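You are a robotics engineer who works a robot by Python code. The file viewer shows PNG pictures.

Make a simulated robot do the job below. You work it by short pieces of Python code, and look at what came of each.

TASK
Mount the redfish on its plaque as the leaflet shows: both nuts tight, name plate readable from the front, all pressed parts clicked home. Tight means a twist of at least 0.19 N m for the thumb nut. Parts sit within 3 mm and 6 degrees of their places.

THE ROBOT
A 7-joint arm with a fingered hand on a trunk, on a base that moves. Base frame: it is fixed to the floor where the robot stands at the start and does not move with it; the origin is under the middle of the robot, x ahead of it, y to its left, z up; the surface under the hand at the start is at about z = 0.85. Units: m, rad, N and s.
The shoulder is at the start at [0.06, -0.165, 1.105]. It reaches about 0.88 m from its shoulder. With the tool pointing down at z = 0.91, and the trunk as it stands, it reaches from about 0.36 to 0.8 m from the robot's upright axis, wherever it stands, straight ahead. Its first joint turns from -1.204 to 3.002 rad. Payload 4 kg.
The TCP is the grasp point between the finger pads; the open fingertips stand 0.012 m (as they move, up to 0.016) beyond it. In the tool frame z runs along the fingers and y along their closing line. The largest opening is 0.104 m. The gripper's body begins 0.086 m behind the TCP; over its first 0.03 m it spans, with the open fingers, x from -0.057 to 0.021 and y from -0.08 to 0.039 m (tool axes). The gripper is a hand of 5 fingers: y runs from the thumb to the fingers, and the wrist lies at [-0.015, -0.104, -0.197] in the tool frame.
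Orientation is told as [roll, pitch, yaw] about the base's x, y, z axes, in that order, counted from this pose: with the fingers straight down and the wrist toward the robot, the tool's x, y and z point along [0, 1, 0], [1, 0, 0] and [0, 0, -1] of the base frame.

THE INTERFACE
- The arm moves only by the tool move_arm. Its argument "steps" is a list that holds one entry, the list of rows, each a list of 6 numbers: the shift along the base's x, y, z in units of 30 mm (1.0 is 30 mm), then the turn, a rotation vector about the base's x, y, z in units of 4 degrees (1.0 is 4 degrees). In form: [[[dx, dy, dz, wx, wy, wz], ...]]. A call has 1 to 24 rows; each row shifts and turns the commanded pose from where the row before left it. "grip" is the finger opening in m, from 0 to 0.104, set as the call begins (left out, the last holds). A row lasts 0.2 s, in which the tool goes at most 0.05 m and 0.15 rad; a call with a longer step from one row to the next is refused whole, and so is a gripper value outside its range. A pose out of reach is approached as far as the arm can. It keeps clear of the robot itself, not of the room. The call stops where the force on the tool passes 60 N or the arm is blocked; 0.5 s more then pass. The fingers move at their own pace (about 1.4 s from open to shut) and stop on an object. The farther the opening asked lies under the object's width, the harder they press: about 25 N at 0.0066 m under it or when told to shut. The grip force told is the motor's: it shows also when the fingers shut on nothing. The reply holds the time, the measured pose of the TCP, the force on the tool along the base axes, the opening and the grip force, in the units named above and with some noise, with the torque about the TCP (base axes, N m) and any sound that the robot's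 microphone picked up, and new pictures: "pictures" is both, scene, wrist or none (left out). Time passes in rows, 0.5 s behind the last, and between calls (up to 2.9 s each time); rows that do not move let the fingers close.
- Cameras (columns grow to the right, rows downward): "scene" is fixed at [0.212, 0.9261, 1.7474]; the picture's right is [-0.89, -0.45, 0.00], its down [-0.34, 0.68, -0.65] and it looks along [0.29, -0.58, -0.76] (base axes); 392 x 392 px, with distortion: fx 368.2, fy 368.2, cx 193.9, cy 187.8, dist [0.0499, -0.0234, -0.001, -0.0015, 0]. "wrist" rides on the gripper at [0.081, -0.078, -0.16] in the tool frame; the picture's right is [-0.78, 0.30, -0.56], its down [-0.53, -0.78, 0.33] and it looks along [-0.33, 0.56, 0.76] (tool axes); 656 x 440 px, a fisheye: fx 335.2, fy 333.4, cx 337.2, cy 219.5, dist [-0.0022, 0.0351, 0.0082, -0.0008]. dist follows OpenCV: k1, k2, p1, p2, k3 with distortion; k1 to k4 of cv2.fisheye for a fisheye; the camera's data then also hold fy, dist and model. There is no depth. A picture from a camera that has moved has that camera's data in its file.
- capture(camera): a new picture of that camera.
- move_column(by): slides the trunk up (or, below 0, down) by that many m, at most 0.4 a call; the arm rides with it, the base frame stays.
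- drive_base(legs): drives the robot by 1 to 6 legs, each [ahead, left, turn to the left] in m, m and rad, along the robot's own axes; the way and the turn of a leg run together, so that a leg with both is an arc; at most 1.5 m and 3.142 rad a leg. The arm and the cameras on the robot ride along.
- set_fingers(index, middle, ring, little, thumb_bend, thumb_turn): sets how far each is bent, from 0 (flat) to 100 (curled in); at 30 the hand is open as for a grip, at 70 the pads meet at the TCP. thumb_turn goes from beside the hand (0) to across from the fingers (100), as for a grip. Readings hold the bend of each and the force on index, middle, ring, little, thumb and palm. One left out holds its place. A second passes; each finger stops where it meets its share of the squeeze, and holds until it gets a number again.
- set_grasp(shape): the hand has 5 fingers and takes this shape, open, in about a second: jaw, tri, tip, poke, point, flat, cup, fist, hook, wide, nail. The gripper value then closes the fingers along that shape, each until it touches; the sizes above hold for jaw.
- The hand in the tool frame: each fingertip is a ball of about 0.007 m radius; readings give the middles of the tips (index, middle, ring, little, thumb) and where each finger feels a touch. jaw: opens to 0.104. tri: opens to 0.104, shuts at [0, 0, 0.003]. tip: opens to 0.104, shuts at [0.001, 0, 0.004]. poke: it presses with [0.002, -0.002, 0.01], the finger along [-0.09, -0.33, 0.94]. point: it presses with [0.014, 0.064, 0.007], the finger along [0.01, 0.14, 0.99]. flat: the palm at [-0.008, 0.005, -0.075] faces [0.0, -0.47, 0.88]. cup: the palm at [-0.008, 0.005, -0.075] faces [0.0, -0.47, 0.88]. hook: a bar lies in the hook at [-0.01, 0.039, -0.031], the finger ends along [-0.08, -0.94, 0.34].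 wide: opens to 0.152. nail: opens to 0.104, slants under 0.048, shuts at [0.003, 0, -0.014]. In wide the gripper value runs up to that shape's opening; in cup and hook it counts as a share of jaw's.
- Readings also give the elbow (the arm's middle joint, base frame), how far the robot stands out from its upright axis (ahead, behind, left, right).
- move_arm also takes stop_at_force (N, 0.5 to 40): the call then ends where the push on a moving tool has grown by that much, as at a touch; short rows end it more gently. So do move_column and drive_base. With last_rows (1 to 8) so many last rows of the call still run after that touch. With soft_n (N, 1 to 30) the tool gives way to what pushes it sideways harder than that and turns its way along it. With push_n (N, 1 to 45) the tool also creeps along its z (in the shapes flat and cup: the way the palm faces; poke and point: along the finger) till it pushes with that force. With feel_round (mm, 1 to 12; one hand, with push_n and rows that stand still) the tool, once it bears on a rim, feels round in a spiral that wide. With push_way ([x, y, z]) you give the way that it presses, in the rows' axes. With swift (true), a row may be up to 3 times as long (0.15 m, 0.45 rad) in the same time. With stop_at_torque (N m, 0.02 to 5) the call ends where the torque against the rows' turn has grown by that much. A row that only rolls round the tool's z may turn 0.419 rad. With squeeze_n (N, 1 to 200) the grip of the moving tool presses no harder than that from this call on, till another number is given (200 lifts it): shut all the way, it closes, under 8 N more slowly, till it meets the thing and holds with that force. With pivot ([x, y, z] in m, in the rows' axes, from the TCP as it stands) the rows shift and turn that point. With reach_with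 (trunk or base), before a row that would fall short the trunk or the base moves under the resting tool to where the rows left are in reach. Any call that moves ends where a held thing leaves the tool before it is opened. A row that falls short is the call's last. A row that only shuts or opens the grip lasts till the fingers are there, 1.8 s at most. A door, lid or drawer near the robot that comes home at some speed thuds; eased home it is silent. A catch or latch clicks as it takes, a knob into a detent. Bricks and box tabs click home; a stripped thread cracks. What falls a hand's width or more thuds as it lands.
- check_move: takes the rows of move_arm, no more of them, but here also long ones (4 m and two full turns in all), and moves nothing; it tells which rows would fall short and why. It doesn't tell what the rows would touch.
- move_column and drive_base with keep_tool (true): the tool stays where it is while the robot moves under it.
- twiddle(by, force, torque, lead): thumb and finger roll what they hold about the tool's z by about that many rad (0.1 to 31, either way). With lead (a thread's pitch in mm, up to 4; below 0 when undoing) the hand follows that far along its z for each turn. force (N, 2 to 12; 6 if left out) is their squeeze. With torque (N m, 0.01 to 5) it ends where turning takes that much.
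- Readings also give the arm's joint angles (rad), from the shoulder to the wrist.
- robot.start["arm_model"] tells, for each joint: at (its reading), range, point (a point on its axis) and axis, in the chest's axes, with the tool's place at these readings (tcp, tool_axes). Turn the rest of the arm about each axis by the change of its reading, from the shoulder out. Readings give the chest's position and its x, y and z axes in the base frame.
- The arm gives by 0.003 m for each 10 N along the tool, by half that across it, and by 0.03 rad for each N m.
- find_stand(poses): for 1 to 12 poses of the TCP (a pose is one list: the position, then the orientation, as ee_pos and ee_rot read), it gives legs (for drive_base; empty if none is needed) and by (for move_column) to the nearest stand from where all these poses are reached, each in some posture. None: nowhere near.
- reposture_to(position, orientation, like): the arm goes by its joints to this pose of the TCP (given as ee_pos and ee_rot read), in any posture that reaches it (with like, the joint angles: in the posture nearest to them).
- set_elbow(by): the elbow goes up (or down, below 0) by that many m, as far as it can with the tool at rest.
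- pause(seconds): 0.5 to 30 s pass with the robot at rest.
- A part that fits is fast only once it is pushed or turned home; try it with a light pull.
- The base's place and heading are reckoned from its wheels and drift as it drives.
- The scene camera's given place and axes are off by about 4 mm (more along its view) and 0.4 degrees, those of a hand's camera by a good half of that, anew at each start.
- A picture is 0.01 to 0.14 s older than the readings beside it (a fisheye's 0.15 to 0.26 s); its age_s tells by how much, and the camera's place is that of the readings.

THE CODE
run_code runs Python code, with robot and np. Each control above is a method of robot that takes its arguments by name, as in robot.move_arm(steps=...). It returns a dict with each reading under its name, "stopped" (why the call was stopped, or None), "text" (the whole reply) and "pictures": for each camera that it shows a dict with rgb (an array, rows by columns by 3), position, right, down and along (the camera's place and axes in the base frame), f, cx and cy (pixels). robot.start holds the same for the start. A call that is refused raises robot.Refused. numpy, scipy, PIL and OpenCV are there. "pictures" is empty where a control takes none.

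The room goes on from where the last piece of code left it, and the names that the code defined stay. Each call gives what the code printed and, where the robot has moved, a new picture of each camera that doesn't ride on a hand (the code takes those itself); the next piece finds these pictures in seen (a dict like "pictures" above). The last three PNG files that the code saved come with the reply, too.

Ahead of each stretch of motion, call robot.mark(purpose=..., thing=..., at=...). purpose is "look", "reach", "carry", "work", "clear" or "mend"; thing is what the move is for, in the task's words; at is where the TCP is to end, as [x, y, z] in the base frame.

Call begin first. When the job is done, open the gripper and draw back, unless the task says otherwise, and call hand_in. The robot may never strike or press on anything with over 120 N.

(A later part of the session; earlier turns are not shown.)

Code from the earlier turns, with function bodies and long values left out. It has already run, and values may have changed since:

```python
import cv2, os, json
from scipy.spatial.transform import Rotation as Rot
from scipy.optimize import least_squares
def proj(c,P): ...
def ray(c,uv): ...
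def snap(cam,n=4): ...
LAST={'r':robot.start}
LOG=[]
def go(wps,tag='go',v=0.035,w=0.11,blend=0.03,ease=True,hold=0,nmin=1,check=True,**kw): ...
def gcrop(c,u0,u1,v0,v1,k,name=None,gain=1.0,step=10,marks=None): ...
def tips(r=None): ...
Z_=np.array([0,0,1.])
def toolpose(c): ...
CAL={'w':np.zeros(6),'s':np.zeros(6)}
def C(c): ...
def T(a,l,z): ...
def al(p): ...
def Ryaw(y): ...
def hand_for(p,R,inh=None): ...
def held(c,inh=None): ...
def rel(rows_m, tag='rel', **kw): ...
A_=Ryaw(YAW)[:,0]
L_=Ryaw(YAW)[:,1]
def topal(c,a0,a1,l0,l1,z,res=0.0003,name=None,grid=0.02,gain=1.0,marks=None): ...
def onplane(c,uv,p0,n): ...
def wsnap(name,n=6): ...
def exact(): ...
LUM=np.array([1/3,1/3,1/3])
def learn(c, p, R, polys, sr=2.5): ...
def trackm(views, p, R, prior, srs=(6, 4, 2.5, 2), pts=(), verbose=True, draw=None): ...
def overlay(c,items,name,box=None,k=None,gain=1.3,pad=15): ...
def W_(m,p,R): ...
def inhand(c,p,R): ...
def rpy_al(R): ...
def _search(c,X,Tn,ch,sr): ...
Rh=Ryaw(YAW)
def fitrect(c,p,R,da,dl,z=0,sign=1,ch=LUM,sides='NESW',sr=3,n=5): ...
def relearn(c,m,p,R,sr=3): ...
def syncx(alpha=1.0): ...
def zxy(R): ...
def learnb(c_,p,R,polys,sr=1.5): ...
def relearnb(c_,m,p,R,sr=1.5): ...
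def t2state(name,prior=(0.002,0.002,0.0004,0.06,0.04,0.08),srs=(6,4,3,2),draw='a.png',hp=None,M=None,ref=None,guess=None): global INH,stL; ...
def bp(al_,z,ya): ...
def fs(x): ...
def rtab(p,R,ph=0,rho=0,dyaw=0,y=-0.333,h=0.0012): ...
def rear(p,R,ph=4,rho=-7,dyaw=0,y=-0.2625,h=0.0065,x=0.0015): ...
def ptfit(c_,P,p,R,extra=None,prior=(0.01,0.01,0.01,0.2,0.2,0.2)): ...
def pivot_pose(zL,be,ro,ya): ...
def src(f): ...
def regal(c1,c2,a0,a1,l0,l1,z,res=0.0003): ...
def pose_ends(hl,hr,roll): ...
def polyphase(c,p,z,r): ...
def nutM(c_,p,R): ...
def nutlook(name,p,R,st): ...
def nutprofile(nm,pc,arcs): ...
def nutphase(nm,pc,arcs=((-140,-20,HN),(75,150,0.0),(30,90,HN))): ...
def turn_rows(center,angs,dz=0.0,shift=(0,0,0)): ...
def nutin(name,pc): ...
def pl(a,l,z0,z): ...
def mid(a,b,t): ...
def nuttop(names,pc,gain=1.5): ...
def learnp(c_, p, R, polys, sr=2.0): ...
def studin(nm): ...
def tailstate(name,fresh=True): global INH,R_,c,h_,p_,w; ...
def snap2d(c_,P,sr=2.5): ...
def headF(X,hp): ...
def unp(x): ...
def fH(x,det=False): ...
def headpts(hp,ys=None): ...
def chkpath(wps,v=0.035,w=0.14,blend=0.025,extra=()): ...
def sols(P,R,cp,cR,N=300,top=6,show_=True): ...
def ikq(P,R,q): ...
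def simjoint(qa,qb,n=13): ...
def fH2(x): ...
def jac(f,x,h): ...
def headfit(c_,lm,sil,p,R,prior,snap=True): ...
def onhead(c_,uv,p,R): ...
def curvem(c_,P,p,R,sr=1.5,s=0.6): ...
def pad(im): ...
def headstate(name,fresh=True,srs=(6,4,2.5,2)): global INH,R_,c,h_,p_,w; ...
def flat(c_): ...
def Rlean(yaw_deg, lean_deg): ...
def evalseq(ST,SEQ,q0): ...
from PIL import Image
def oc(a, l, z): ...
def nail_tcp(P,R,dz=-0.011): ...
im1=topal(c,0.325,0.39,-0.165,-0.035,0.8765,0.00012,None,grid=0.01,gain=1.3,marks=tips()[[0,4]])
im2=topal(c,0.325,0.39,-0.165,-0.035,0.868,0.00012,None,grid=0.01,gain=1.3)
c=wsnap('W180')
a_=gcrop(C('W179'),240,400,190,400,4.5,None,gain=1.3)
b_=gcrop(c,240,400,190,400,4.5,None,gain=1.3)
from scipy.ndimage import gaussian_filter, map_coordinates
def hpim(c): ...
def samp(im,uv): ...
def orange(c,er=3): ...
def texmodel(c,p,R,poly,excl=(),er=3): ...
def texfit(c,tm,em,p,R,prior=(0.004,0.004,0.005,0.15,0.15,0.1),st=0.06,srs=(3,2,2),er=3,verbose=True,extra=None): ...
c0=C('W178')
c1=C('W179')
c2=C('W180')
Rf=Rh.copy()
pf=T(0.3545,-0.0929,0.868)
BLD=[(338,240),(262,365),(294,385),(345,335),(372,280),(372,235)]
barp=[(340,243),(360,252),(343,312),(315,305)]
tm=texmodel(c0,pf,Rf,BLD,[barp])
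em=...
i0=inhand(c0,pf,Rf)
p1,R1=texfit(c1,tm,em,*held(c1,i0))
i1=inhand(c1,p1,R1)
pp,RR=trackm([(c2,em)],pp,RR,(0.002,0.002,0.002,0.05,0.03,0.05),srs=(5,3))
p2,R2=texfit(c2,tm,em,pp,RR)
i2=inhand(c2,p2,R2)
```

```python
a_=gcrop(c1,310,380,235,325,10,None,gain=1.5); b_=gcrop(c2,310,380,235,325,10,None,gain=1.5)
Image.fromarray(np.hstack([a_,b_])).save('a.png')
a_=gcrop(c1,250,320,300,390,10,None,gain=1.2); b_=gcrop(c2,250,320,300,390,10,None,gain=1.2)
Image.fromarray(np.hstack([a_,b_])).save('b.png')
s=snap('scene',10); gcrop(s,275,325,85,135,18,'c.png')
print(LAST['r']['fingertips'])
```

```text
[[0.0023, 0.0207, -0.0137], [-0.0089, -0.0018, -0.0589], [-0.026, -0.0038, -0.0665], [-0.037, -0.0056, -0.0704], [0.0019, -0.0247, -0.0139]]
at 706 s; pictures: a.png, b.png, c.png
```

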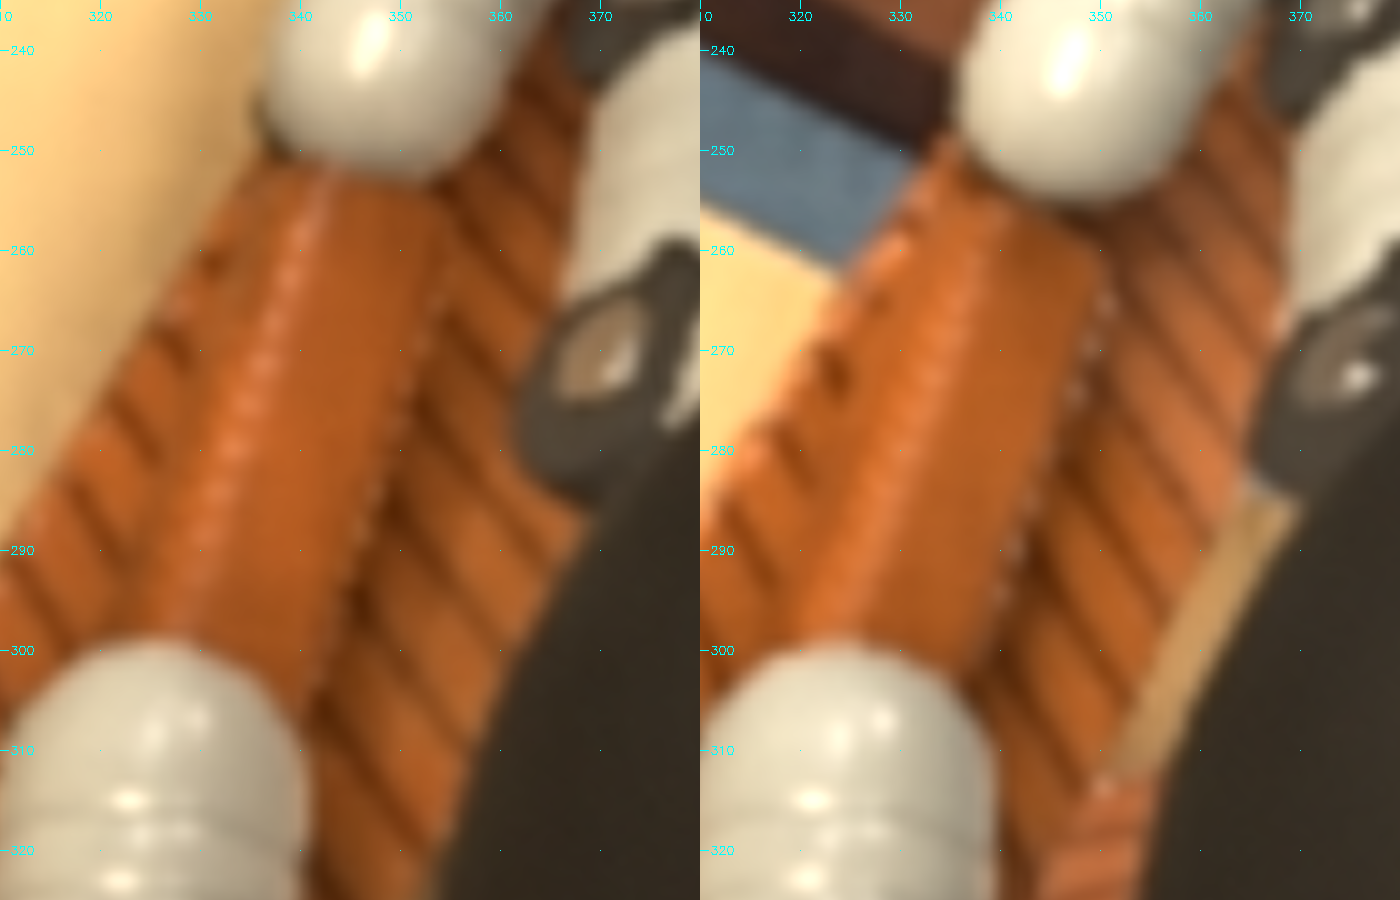

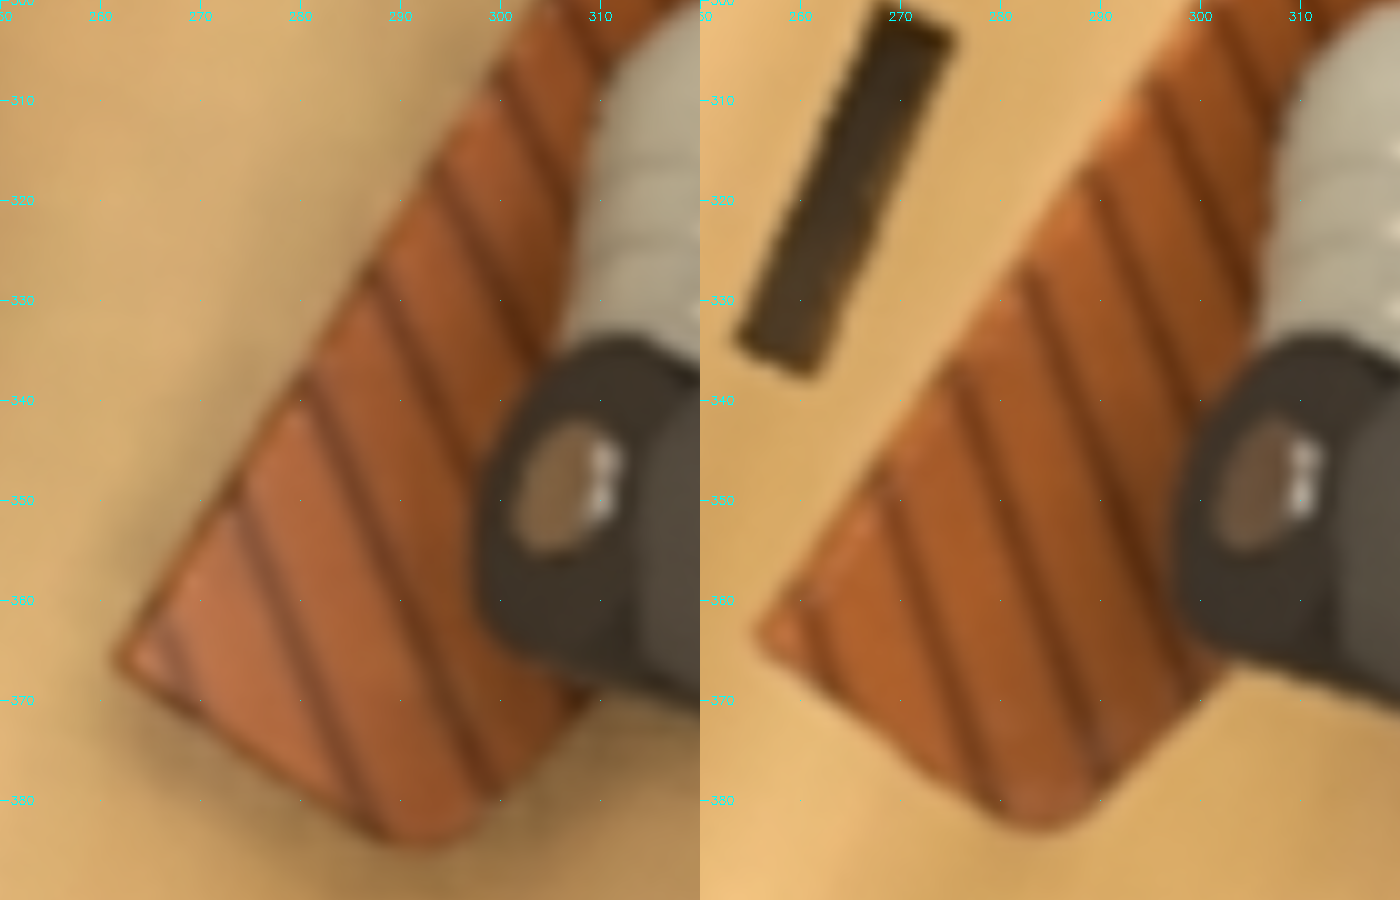

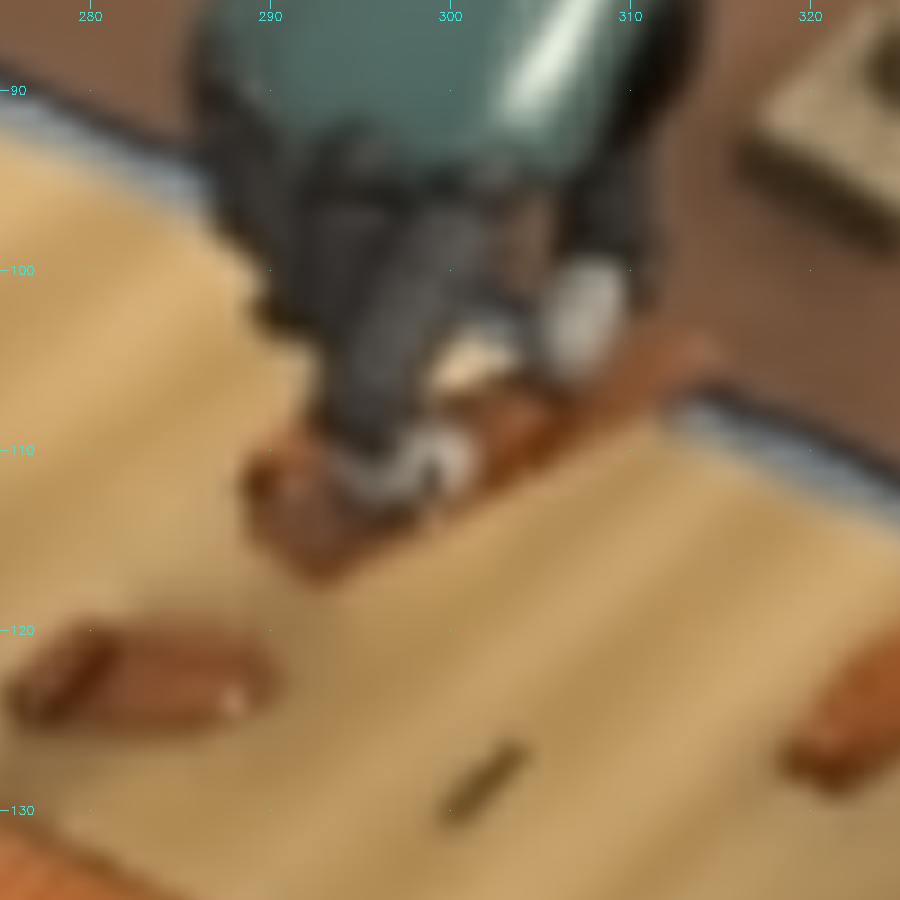

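```python
c7=C('W177'); pf7,Rf7=texfit(c7,tm,{k:v[:14] for k,v in em.items()},T(0.357,-0.0929,0.868),Rf,prior=(0.003,0.003,0.001,0.01,0.01,0.02))
print(al(pf7))
em2=learnp(c7,pf7,Rf7,[([(331,243),(251,363)],('z',-0.0005),14),([(251,368),(271,382)],('z',-0.0005),4),([(282,382),(294,370)],('z',0),3),([(358,280),(340,316)],('z',0),6),([(338,268),(323,308)],('z',0.008),6)])
tm2=texmodel(c7,pf7,Rf7,[(338,228),(250,365),(277,385),(335,322),(362,270),(364,245)],[[(321,254),(341,262),(324,318),(302,310)]])
overlay(c7,[W_(em2,pf7,Rf7),W_(tm2,pf7,Rf7)[::7]],'a.png')
best=[]
for roll in (4,8,12,16,20):
    pp,RR=held(c2,i1); pp=pp+T(-0.001,0,-0.005)-T(0,0,0); RR=RR@Rot.from_euler('y',roll,degrees=True).as_matrix()
    X1=lambda u,z: (onplane(c1,u,p1+R1[:,2]*z,R1[:,2])-p1)@R1
    P=[(X1(u,z),v,0.5) for u,z,v in [((261.3,366),0,(255.7,363.3)),((292,385),0,(284,383)),((299.5,307),0,(295,307)),((287,326.5),0,(282,326.5)),((273,348),0,(267.5,346.5)),((355.3,256.5),0.008,(350,261))]]
    pp,RR=ptfit(c2,P,pp,RR,prior=(0.004,0.004,0.004,0.1,0.03,0.1))
    pq,Rq=texfit(c2,tm2,em2,pp,RR,srs=(3,2.5,2),prior=(0.004,0.004,0.005,0.15,0.3,0.1)); print(roll,(inhand(c2,pq,Rq)[0]*1e3).round(1),rpy_al(Rq))
overlay(c2,[W_(em2,pq,Rq)],'b.png')
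```

```text
tex [-0.9 -0.5  0.5] [-0.1  0.3  0.2] sd [0.1 0.1 0.2] [0.3 0.2 0.1] edges 12/14 med 0.17 corr 0.93 n 1943
[ 0.3561 -0.0934  0.8685]
res [-0.   0.4  0.6 -0.1 -0.9  0.9 -0.4 -1.1  0.2 -0.3  0.6  0.1  0.1 -0.  -0.4  0.   0.3 -0.3]
  tex [ 1.8  0.3 -2.1] [ 1.5  0.1 -0.8] sd [0.2 0.1 0.3] [0.2 0.3 0.1] edges 23/31 med 0.55 corr 0.91 n 2338
4 [ 0.6 -1.1  4.7] [ 2.1  5.5 -1.8]
res [ 0.3  0.8 -0.1 -0.  -0.9  0.5 -0.2 -1.3  0.4 -0.1  0.5  0.2  0.  -0.  -0.3  0.1 -0.3 -0.2]
  tex [ 2.4  0.3 -2.4] [ 1.3 -2.9 -1. ] sd [0.2 0.1 0.3] [0.3 0.2 0.1] edges 22/31 med 0.55 corr 0.91 n 2336
8 [ 0.5 -1.1  4.7] [ 2.2  5.5 -1.8]
res [ 0.6  1.2 -0.8 -0.  -0.8  0.  -0.  -1.5  0.7 -0.   0.3  0.3 -0.1 -0.  -0.2  0.2 -1.  -0.2]
  tex [ 3.   0.4 -2.6] [ 1.  -5.7 -1.2] sd [0.2 0.1 0.3] [0.3 0.3 0.1] edges 20/31 med 0.48 corr 0.91 n 2338
12 [ 0.5 -1.   4.8] [ 2.2  5.4 -1.9]
res [ 0.9  1.6 -1.5 -0.1 -0.7 -0.4  0.1 -1.6  1.   0.1  0.1  0.4 -0.2 -0.  -0.1  0.2 -1.9 -0.2]
  tex [ 3.5  0.5 -2.8] [ 0.8 -8.1 -1.3] sd [0.2 0.1 0.3] [0.3 0.4 0.1] edges 20/31 med 0.59 corr 0.91 n 2344
16 [ 0.5 -1.   4.8] [ 2.3  5.6 -1.8]
res [ 1.3  1.9 -2.3 -0.1 -0.6 -0.7  0.3 -1.8  1.2  0.2 -0.   0.4 -0.2 -0.  -0.   0.3 -2.9 -0.1]
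  tex [ 4.1  0.6 -3.1] [  0.5 -10.7  -1.5] sd [0.2 0.1 0.2] [0.2 0.4 0.1] edges 19/31 med 0.62 corr 0.91 n 2345
20 [ 0.4 -0.9  5. ] [ 2.2  5.3 -1.9]
at 706 s; pictures: a.png, b.png
```

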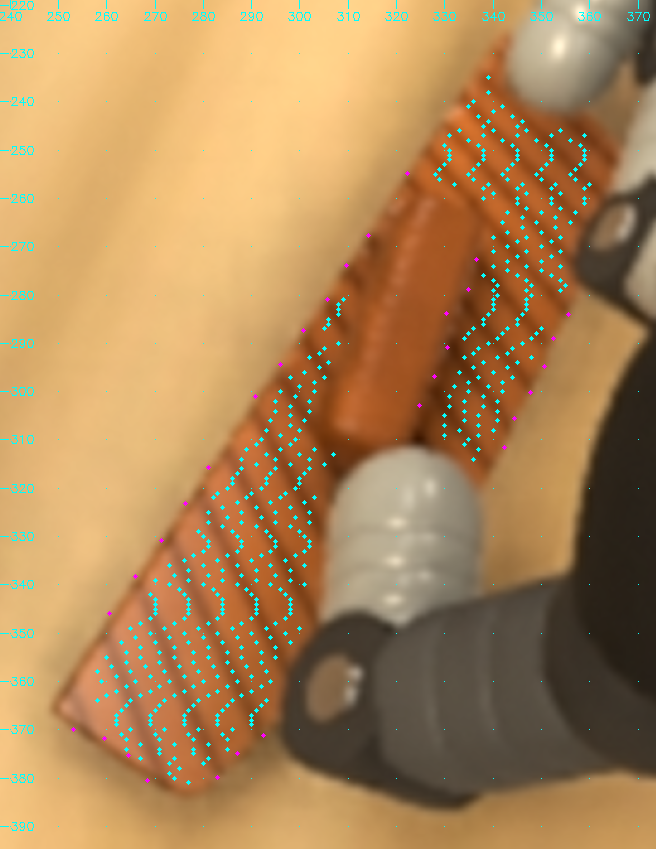

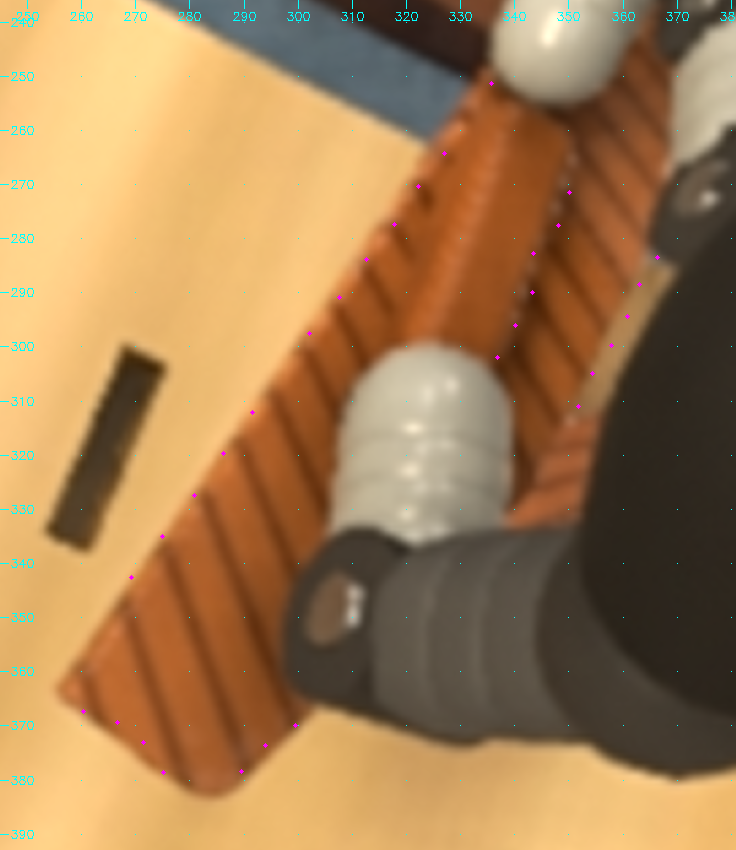

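```python
def chroma(c):
    g=c['rgb'].astype(np.float32); gs=np.stack([gaussian_filter(g[...,k],0.4) for k in range(3)],-1)
    d=dict(c); q=(gs[...,1]+0.5*gs[...,2])/(gs[...,0]+8)*150; d['rgb']=np.stack([q,q,q],-1); return d
k7=chroma(c7); k2=chroma(c2); k1=chroma(c1)
a_=gcrop(k7,240,380,220,395,4.5,None); b_=gcrop(k2,240,380,220,395,4.5,None); Image.fromarray(np.hstack([a_,b_])).save('a.png')
print(proj(c2,p2),proj(c2,p2-[0,0,0.001])-proj(c2,p2),proj(c2,p2+0.001*A_)-proj(c2,p2),proj(c2,p2+0.001*L_)-proj(c2,p2))
print([l[1]['fingertips'][0::4] for l in LOG[-3:]])
```

```text
[325.8765 284.8506] [-0.6556  0.418 ] [1.4702 0.6995] [ 0.512  -1.4569]
[[[0.0012, 0.0294, -0.0138], [0.0014, -0.0306, -0.0153]], [[0.0034, 0.0213, -0.0145], [0.0016, -0.0243, -0.0145]], [[0.0023, 0.0207, -0.0137], [0.0019, -0.0247, -0.0139]]]
at 706 s; pictures: a.png
```

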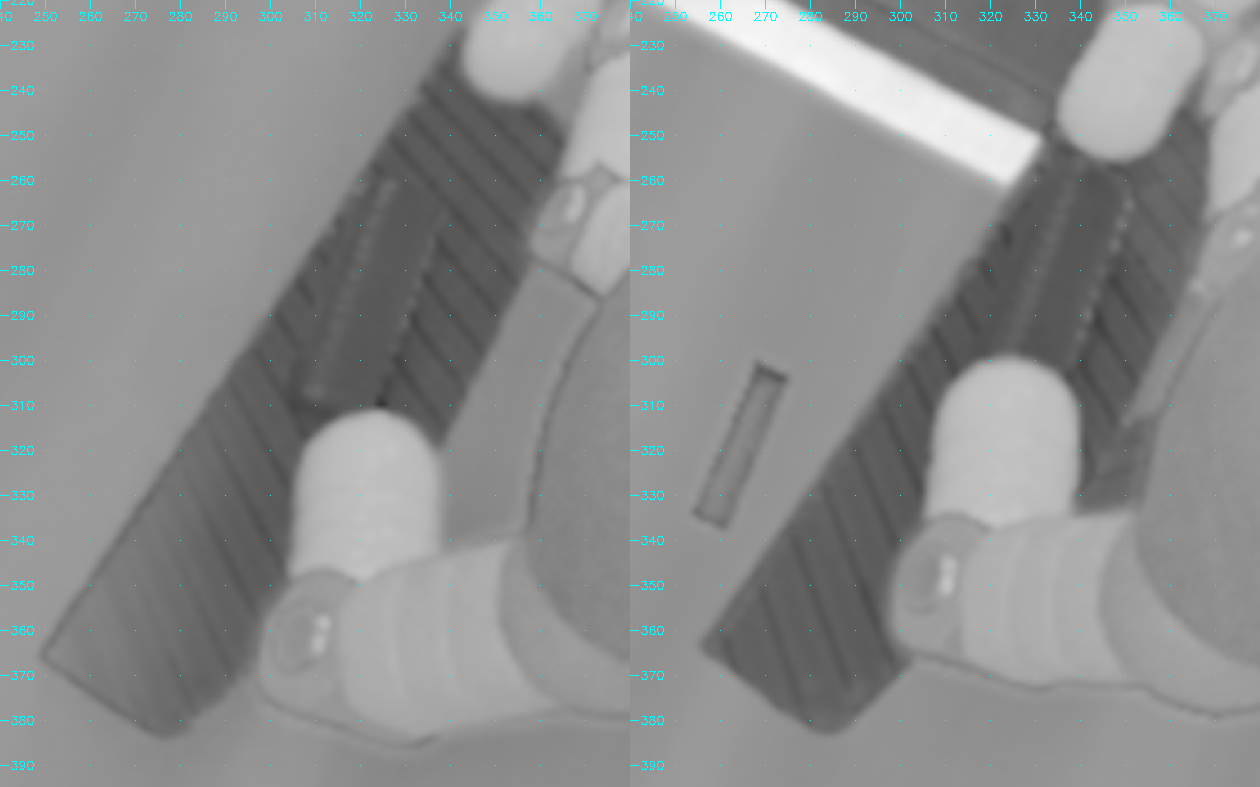

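```python
def texfit(c,tm,em,p,R,prior=(0.004,0.004,0.005,0.15,0.15,0.1),st=0.12,srs=(3,2,2),er=3,verbose=True,extra=None,keep=None):
    x=np.zeros(6); pr=np.array(prior); im=hpim(c); om=orange(c,er).astype(np.float32); ce=chroma(c)
    def pose(x): return p+R@x[:3],R@Rot.from_rotvec(x[3:]).as_matrix()
    for sr in srs:
        pp,RR=pose(x); e,nr,ok=_search(ce,em['X']@RR.T+pp,em['T']@RR.T,em['ch'],sr)[:3]
        uvt=proj(c,tm['X']@RR.T+pp); vis=map_coordinates(om,uvt[:,::-1].T,order=0)>0.5
        if keep is not None: ok=ok&keep(e); vis=vis&keep(uvt)
        def f(x,det=False):
            pp,RR=pose(x); d=((proj(c,em['X']@RR.T+pp)-e)*nr).sum(1)[ok]
            I=samp(im,proj(c,tm['X'][vis]@RR.T+pp)); g=(I@tm['I'][vis])/(I@I+1e-9); t=np.clip(g,0.6,1.6)*I-tm['I'][vis]
            if det: return d,np.corrcoef(I,tm['I'][vis])[0,1]
            return np.r_[d/em['s'][ok]/np.sqrt(1+(d/0.8)**2),t/st,x/pr,extra(pp,RR) if extra else []]
        s_=least_squares(f,x,x_scale=pr); x=s_.x
    sd=np.sqrt(np.diag(np.linalg.inv(s_.jac.T@s_.jac))); d,cc=f(x,True)
    if verbose: print('  tex',(x[:3]*1e3).round(1),np.degrees(x[3:]).round(1),'sd',(sd[:3]*1e3).round(1),np.degrees(sd[3:]).round(1),'edges %d/%d med %.2f p90 %.2f corr %.2f n %d'%(len(d),len(ok),np.median(np.abs(d)),np.percentile(np.abs(d),90),cc,vis.sum()))
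    return pose(x)
def chmodel(c,p,R,polys,s=0.3):
    # polys: list of ([(u,v)..], z in the part frame, samples); outline edges in the chroma picture
    m=learn(chroma(c),p,R,[([tuple(u)+(p[2]+z,) for u in uv],LUM,n) for uv,z,n in polys]); m['s'][:]=s; return m
em3=chmodel(c7,pf7,Rf7,[([(331,243),(251,363)],-0.001,16),([(251,368),(271,382)],0,5),([(282,382),(294,370)],0,4),([(358,280),(340,316)],0,8)])
keep2=lambda e: ~((e[:,0]>338)&(e[:,1]>311)&(e[:,1]<340))&(e[:,1]>262)&~((e[:,0]>362)&(e[:,1]<288))
p1,R1=texfit(c1,tm2,em3,*held(c1,i0),keep=lambda e:(e[:,0]<352)|((e[:,1]<290)&(e[:,0]<362))); i1=inhand(c1,p1,R1); print((i1[0]*1e3).round(1),rpy_al(R1))
for st in (0.06,0.12,5):
    pq,Rq=texfit(c2,tm2,em3,pq,Rq,st=st,keep=keep2,prior=(0.004,0.004,0.005,0.15,0.3,0.1)); print((inhand(c2,pq,Rq)[0]*1e3).round(1),rpy_al(Rq))
    if st==0.12: p2,R2=pq,Rq
def barpts(L,w=0.0085,h=0.0085,n=8):
    t=np.linspace(-1,1,n); return np.vstack([np.c_[np.full(n,s*w/2),t*L/2,np.full(n,z)] for s,z in ((1,h),(-1,h),(-1,0))])
overlay(c2,[W_(em3,p2,R2),barpts(0.034)@R2.T+p2],'b.png'); overlay(c7,[W_(em3,pf7,Rf7),barpts(0.034)@Rf7.T+pf7],'a.png')
```

```text
tex [-0.3  0.2  0.1] [1.  0.9 0.9] sd [0.1 0.1 0.4] [0.5 0.7 0.2] edges 23/32 med 0.12 p90 0.38 corr 0.91 n 1644
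[ 3.1 -1.4 -3.7] [1.1 0.8 0.9]
  tex [-0.5 -0.1  0.8] [0.1 1.1 0.4] sd [0.1 0.1 0.3] [0.3 0.2 0.1] edges 25/32 med 0.38 p90 0.91 corr 0.91 n 2202
[ 1.  -1.1  4.3] [ 2.3  6.3 -1.5]
  tex [-0.4 -0.1  0.6] [-0.1  0.7  0.2] sd [0.2 0.1 0.4] [0.3 0.5 0.2] edges 26/32 med 0.21 p90 0.65 corr 0.90 n 2219
[ 1.4 -1.2  3.7] [ 2.2  7.  -1.3]
  tex [-0.8 -0.2  2. ] [-0.5  1.7  0. ] sd [1.1 0.3 3.6] [1.6 3.1 0.6] edges 27/32 med 0.19 p90 0.93 corr 0.78 n 2206
[ 2.3 -1.5  1.7] [ 1.8  8.7 -1.2]
at 706 s; pictures: b.png, a.png
```

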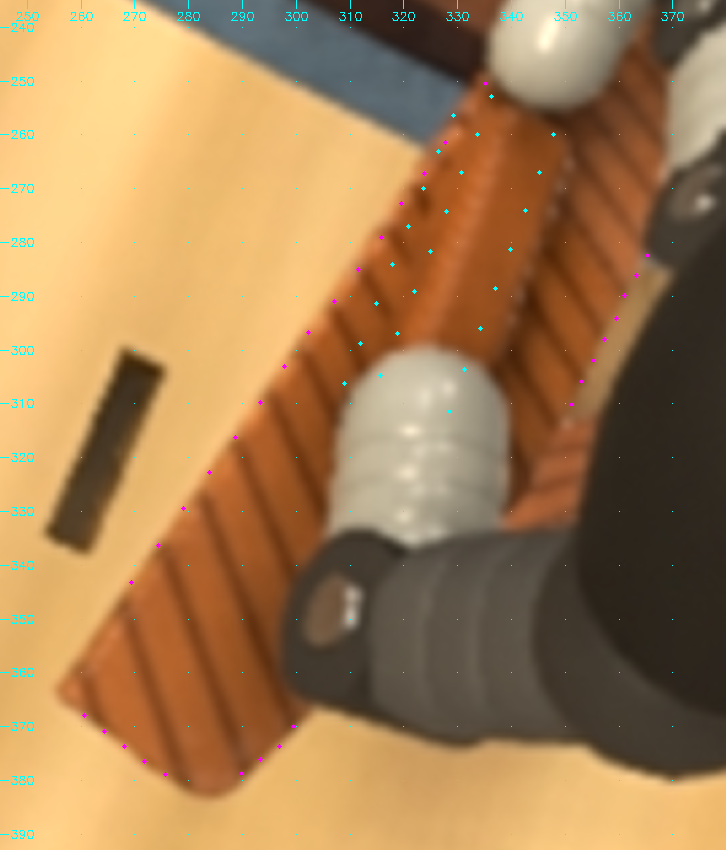

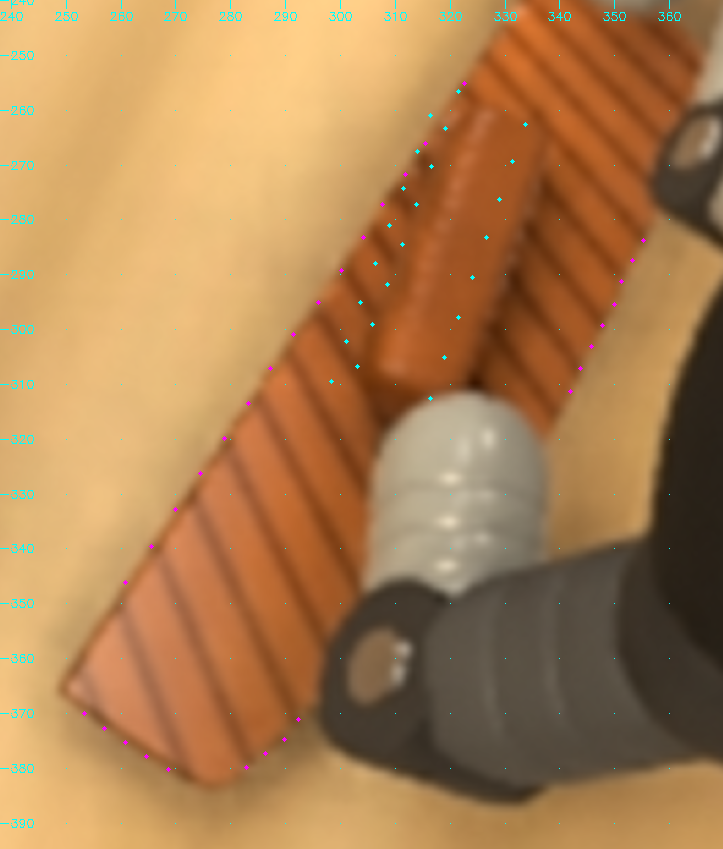

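```python
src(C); print(CAL)
im=[topal(C(n),0.335,0.375,-0.125,-0.06,z,0.0001,None,grid=0.005,gain=1.4) for n,z in (('W176',0.8765),('W177',0.8765),('W178',0.8765),('W180',0.864))]
Image.fromarray(np.vstack([np.hstack(im[:2]),np.hstack(im[2:])])).save('a.png')
print(fitrect(c2,T(0.356,-0.093,0.864),Rh,0.007,0.0305))
# blade origin (old definition) in each picture
for n in ('W176','W177','W178','W179'):
    pq,Rq=texfit(C(n),tm2,em3,pf7,Rh,prior=(0.003,0.003,0.0002,0.003,0.003,0.02),verbose=False,srs=(5,3,2)); print(n,al(pq),rpy_al(Rq))
```

```text
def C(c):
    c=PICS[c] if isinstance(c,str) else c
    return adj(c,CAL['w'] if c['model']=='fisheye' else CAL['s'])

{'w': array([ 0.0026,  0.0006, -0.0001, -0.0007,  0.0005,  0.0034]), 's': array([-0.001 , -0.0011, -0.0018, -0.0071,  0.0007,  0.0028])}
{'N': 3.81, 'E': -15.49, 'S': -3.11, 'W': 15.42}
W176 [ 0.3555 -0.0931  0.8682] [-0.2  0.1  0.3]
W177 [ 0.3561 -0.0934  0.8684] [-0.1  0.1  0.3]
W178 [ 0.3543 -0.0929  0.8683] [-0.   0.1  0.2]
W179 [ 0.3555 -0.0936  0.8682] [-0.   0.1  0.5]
at 706 s; pictures: a.png
```

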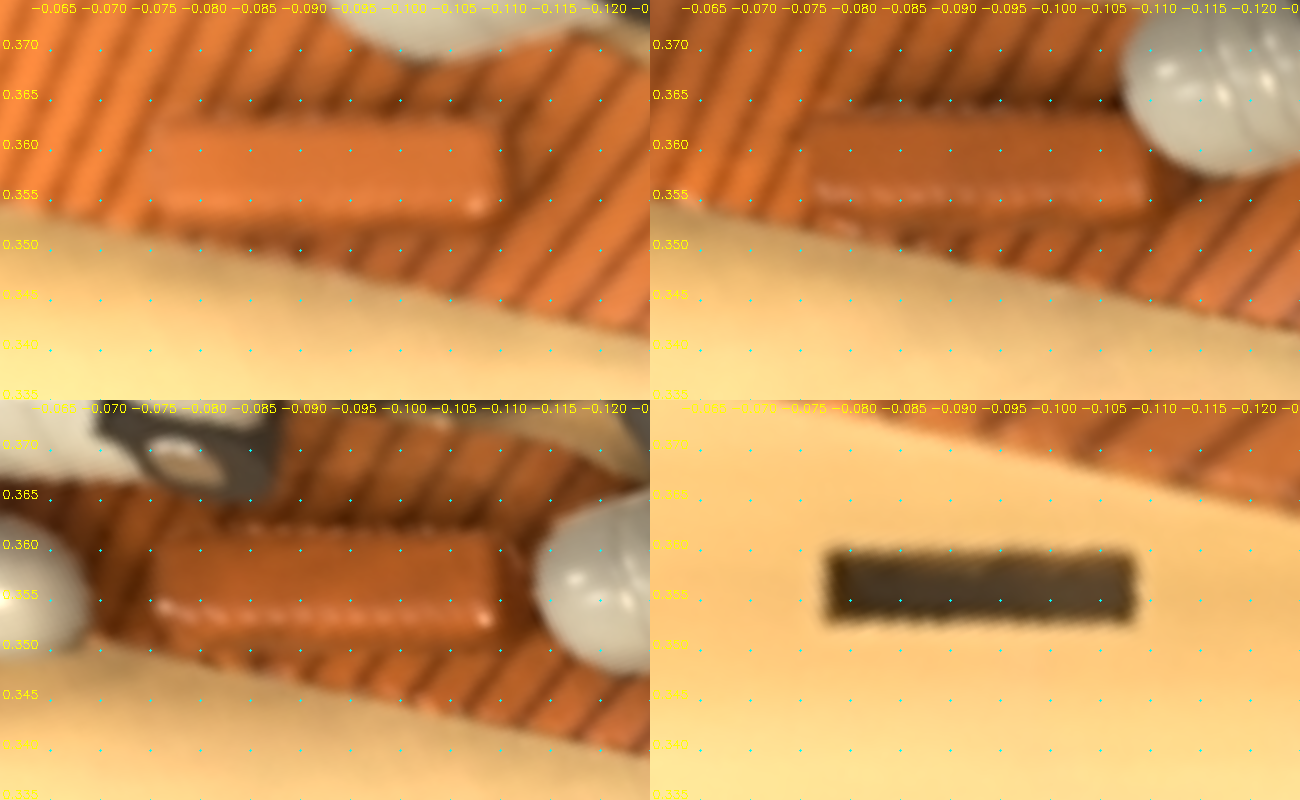

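```python
ims=[topal(C(n),0.215,0.385,-0.222,-0.015,0.868,0.0003,None,grid=0.02,gain=1.1) for n in ('W176','W177','W178','W180')]
Image.fromarray(np.vstack([np.hstack(ims[:2]),np.hstack(ims[2:])])).save('a.png')
def regist(ca,cb,a0,a1,l0,l1,z,res=0.0003):
    # shift (a,l) of the scene from picture ca to picture cb, on the plane z
    A=topal(ca,a0,a1,l0,l1,z,res,None,grid=0).astype(np.float32); B=topal(cb,a0,a1,l0,l1,z,res,None,grid=0).astype(np.float32)
    f=lambda I:(lambda g: gaussian_filter(g,1)-gaussian_filter(g,8))(np.log(I[...,1]+10))
    A=f(A);B=f(B); m=20; r=cv2.matchTemplate(B,A[m:-m,m:-m],cv2.TM_CCOEFF_NORMED); i,j=np.unravel_index(r.argmax(),r.shape)
    sub=lambda a,b,c_:0.5*(a-c_)/(a-2*b+c_)
    if 0<i<2*m and 0<j<2*m: di=sub(*r[i-1:i+2,j]); dj=sub(*r[i,j-1:j+2])
    else: di=dj=0
    return np.array([-(i+di-m)*res,-(j+dj-m)*res]),float(r.max())
for n in ('W176','W177','W178','W179'):
    print(n,[ (np.round(d*1e3,2),round(q,2)) for d,q in (regist(C(n),c2,0.255,0.298,-0.115,-0.035,0.868),regist(C(n),c2,0.278,0.325,-0.218,-0.15,0.868))])
```

```text
W176 [(array([-1.64, -1.04]), 0.95), (array([-1.46,  2.68]), 0.78)]
W177 [(array([-2.28, -0.97]), 0.94), (array([-2.4, -6. ]), 0.88)]
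W178 [(array([-0.63, -1.18]), 0.94), (array([-0.33,  1.37]), 0.15)]
W179 [(array([-2.2 , -0.75]), 0.93), (array([ 6., -6.]), 0.59)]
at 706 s; pictures: a.png
```

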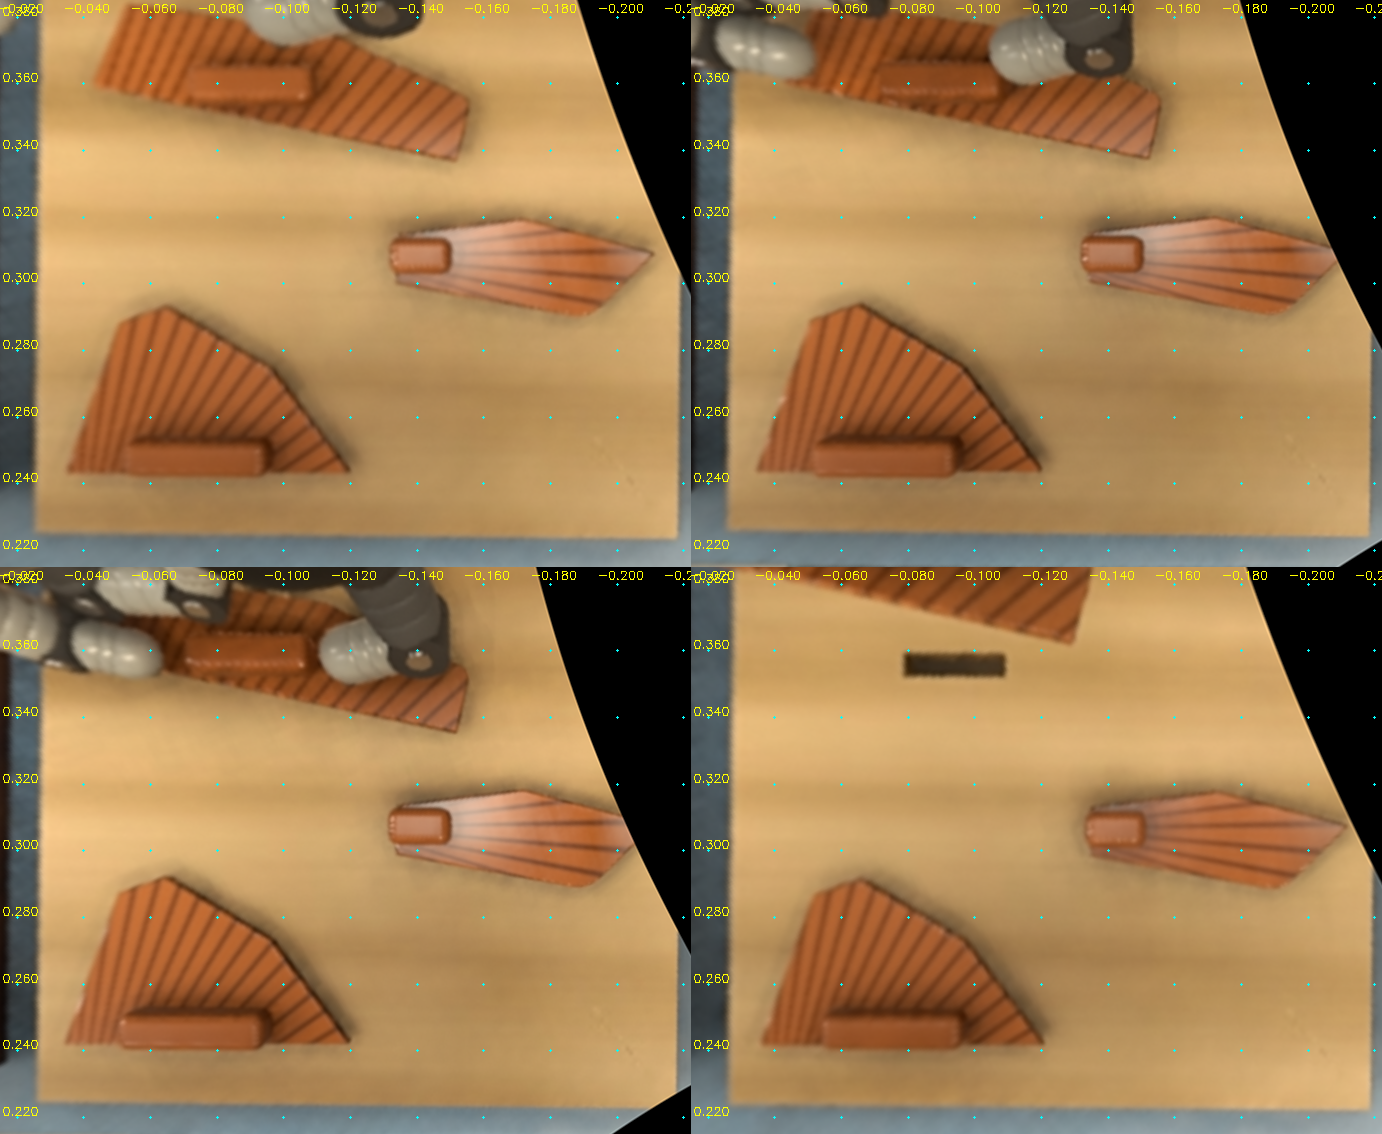

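```python
off=np.array([0.0029,0.0008,0])
TM=dict(tm2); TM['X']=tm2['X']-off; EM=dict(em3); EM['X']=em3['X']-off
tp_,tR_=toolpose(c2)
ex=lambda pp,RR:[((tR_.T@(pp-tp_))[2]-0.0017)/0.0003]
pq,Rq=texfit(c2,TM,EM,p2+R2@off,R2,keep=keep2,extra=ex,st=0.15); INH=inhand(c2,pq,Rq); INH0=INH; print((INH[0]*1e3).round(1),rpy_al(Rq))
Rs=Rh@Ryaw(np.radians(-0.3))
sk=oc(0.453,0.249,0.9105); print(al(sk))
def sockpts(p,R,L,w=0.013,n=6):
    t=np.linspace(-1,1,n); X=np.vstack([np.c_[np.full(n,s*w/2),t*L/2,np.zeros(n)] for s in (1,-1)]); return X@R.T+p
def asseen(c,pt,Rt_,X):
    # where world points X would fall in picture c if the tool stood at (pt,Rt_)
    tp,tR=toolpose(c); return (X-pt)@Rt_@tR.T+tp
items=[]
for da,dl,dz in ((0.012,0,0.04),(0.015,0,0.025),(0.008,0,0.012),(0,0,0.012)):
    pt,Rt_=hand_for(sk+T(da,dl,0.0035+dz),Rs); items.append(asseen(c2,pt,Rt_,sockpts(sk,Rs,0.0365))); print(al(pt))
overlay(c2,items+[barpts(0.034,w=0.01)@Rq.T+pq],'a.png',box=(240,380,230,390))
print(Rot.from_matrix(Rt_@Rlean(90,0).T).as_rotvec()@Rh*57.3)
```

```text
tex [-0.7 -0.3  1.4] [-0.9  0.6 -0.1] sd [0.1 0.1 0.2] [0.4 0.5 0.1] edges 28/32 med 0.25 p90 1.04 corr 0.89 n 2222
[-0.7 -0.9  2.2] [ 1.3  7.7 -1.4]
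[0.4512 0.2438 0.9105]
[0.4626 0.2447 0.9562]
[0.4656 0.2447 0.9412]
[0.4586 0.2447 0.9282]
[0.4506 0.2447 0.9282]
[-1.4338  2.0548  0.5098]
at 706 s; pictures: a.png
```

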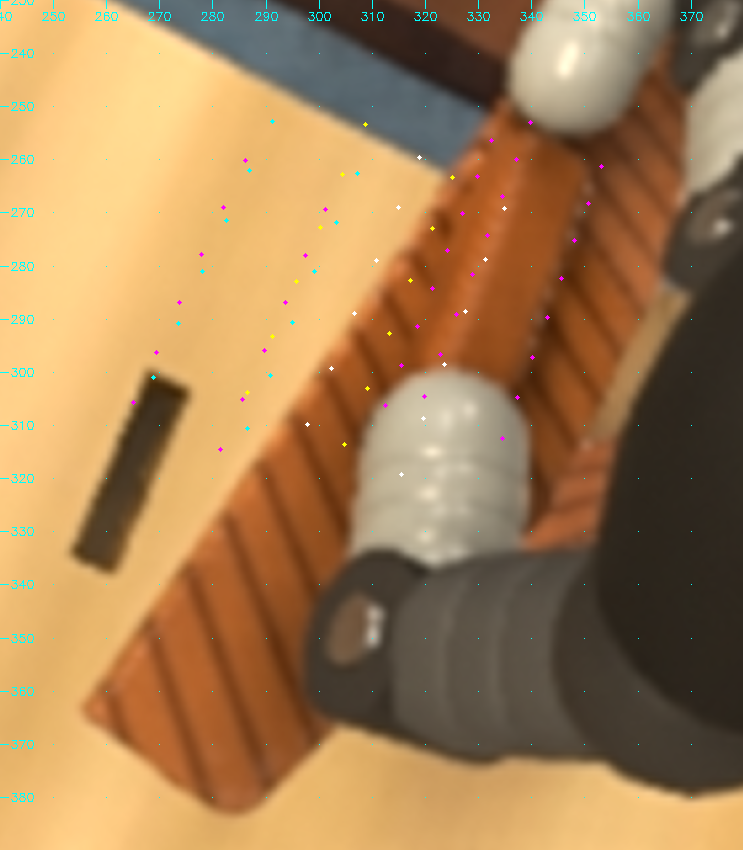

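```python
pt,Rt_=hand_for(sk+T(0.013,0,0.0035+0.026),Rs); syncx(0.5)
wp=[(T(0.44,0.04,0.972),None),(T(0.465,0.20,0.966),Rt_),(pt,Rt_)]
print(chkpath(wp,v=0.03))
go(wp,tag='carry d2',v=0.028,w=0.08,hold=2)
c=C(wsnap('W181')); 
pq,Rq=held(c)
overlay(c,[W_(EM,pq,Rq),sockpts(sk,Rs,0.0365)],'a.png',box=(230,390,200,390))
topal(c,0.425,0.48,0.205,0.29,0.9105,0.0001,'b.png',grid=0.005,gain=1.3)
Image.fromarray(np.clip(c['rgb'],0,255).astype(np.uint8)).resize((1312,880),Image.LANCZOS).save('w.png')
```

```text
(13, 'every row is in reach')
carry d2 t=708.9 pos [0.509, 0.1254, 0.9385] rot [0.037, 0.028, 1.33] F [-0.5, 0.2, 0.0] M [0.01, -0.02, 0.04] w 0.0288 gf 12.0 ff [11.4, 0.1, 0.0, 0.1, 11.6, 0.1] 
   | mean force: [0.04, 0.2, 0.09] | touch: [[-0.0027, 0.0161, -0.0064], -, -, -, [-0.0027, -0.0193, -0.0073]] | joints allow a turn about the tool's z of: [3.84, -1.396]
   err [-0.8  3.4 -3.7] [-0.16  0.1   0.04]
at 709 s; pictures: scene, a.png, b.png, w.png
```

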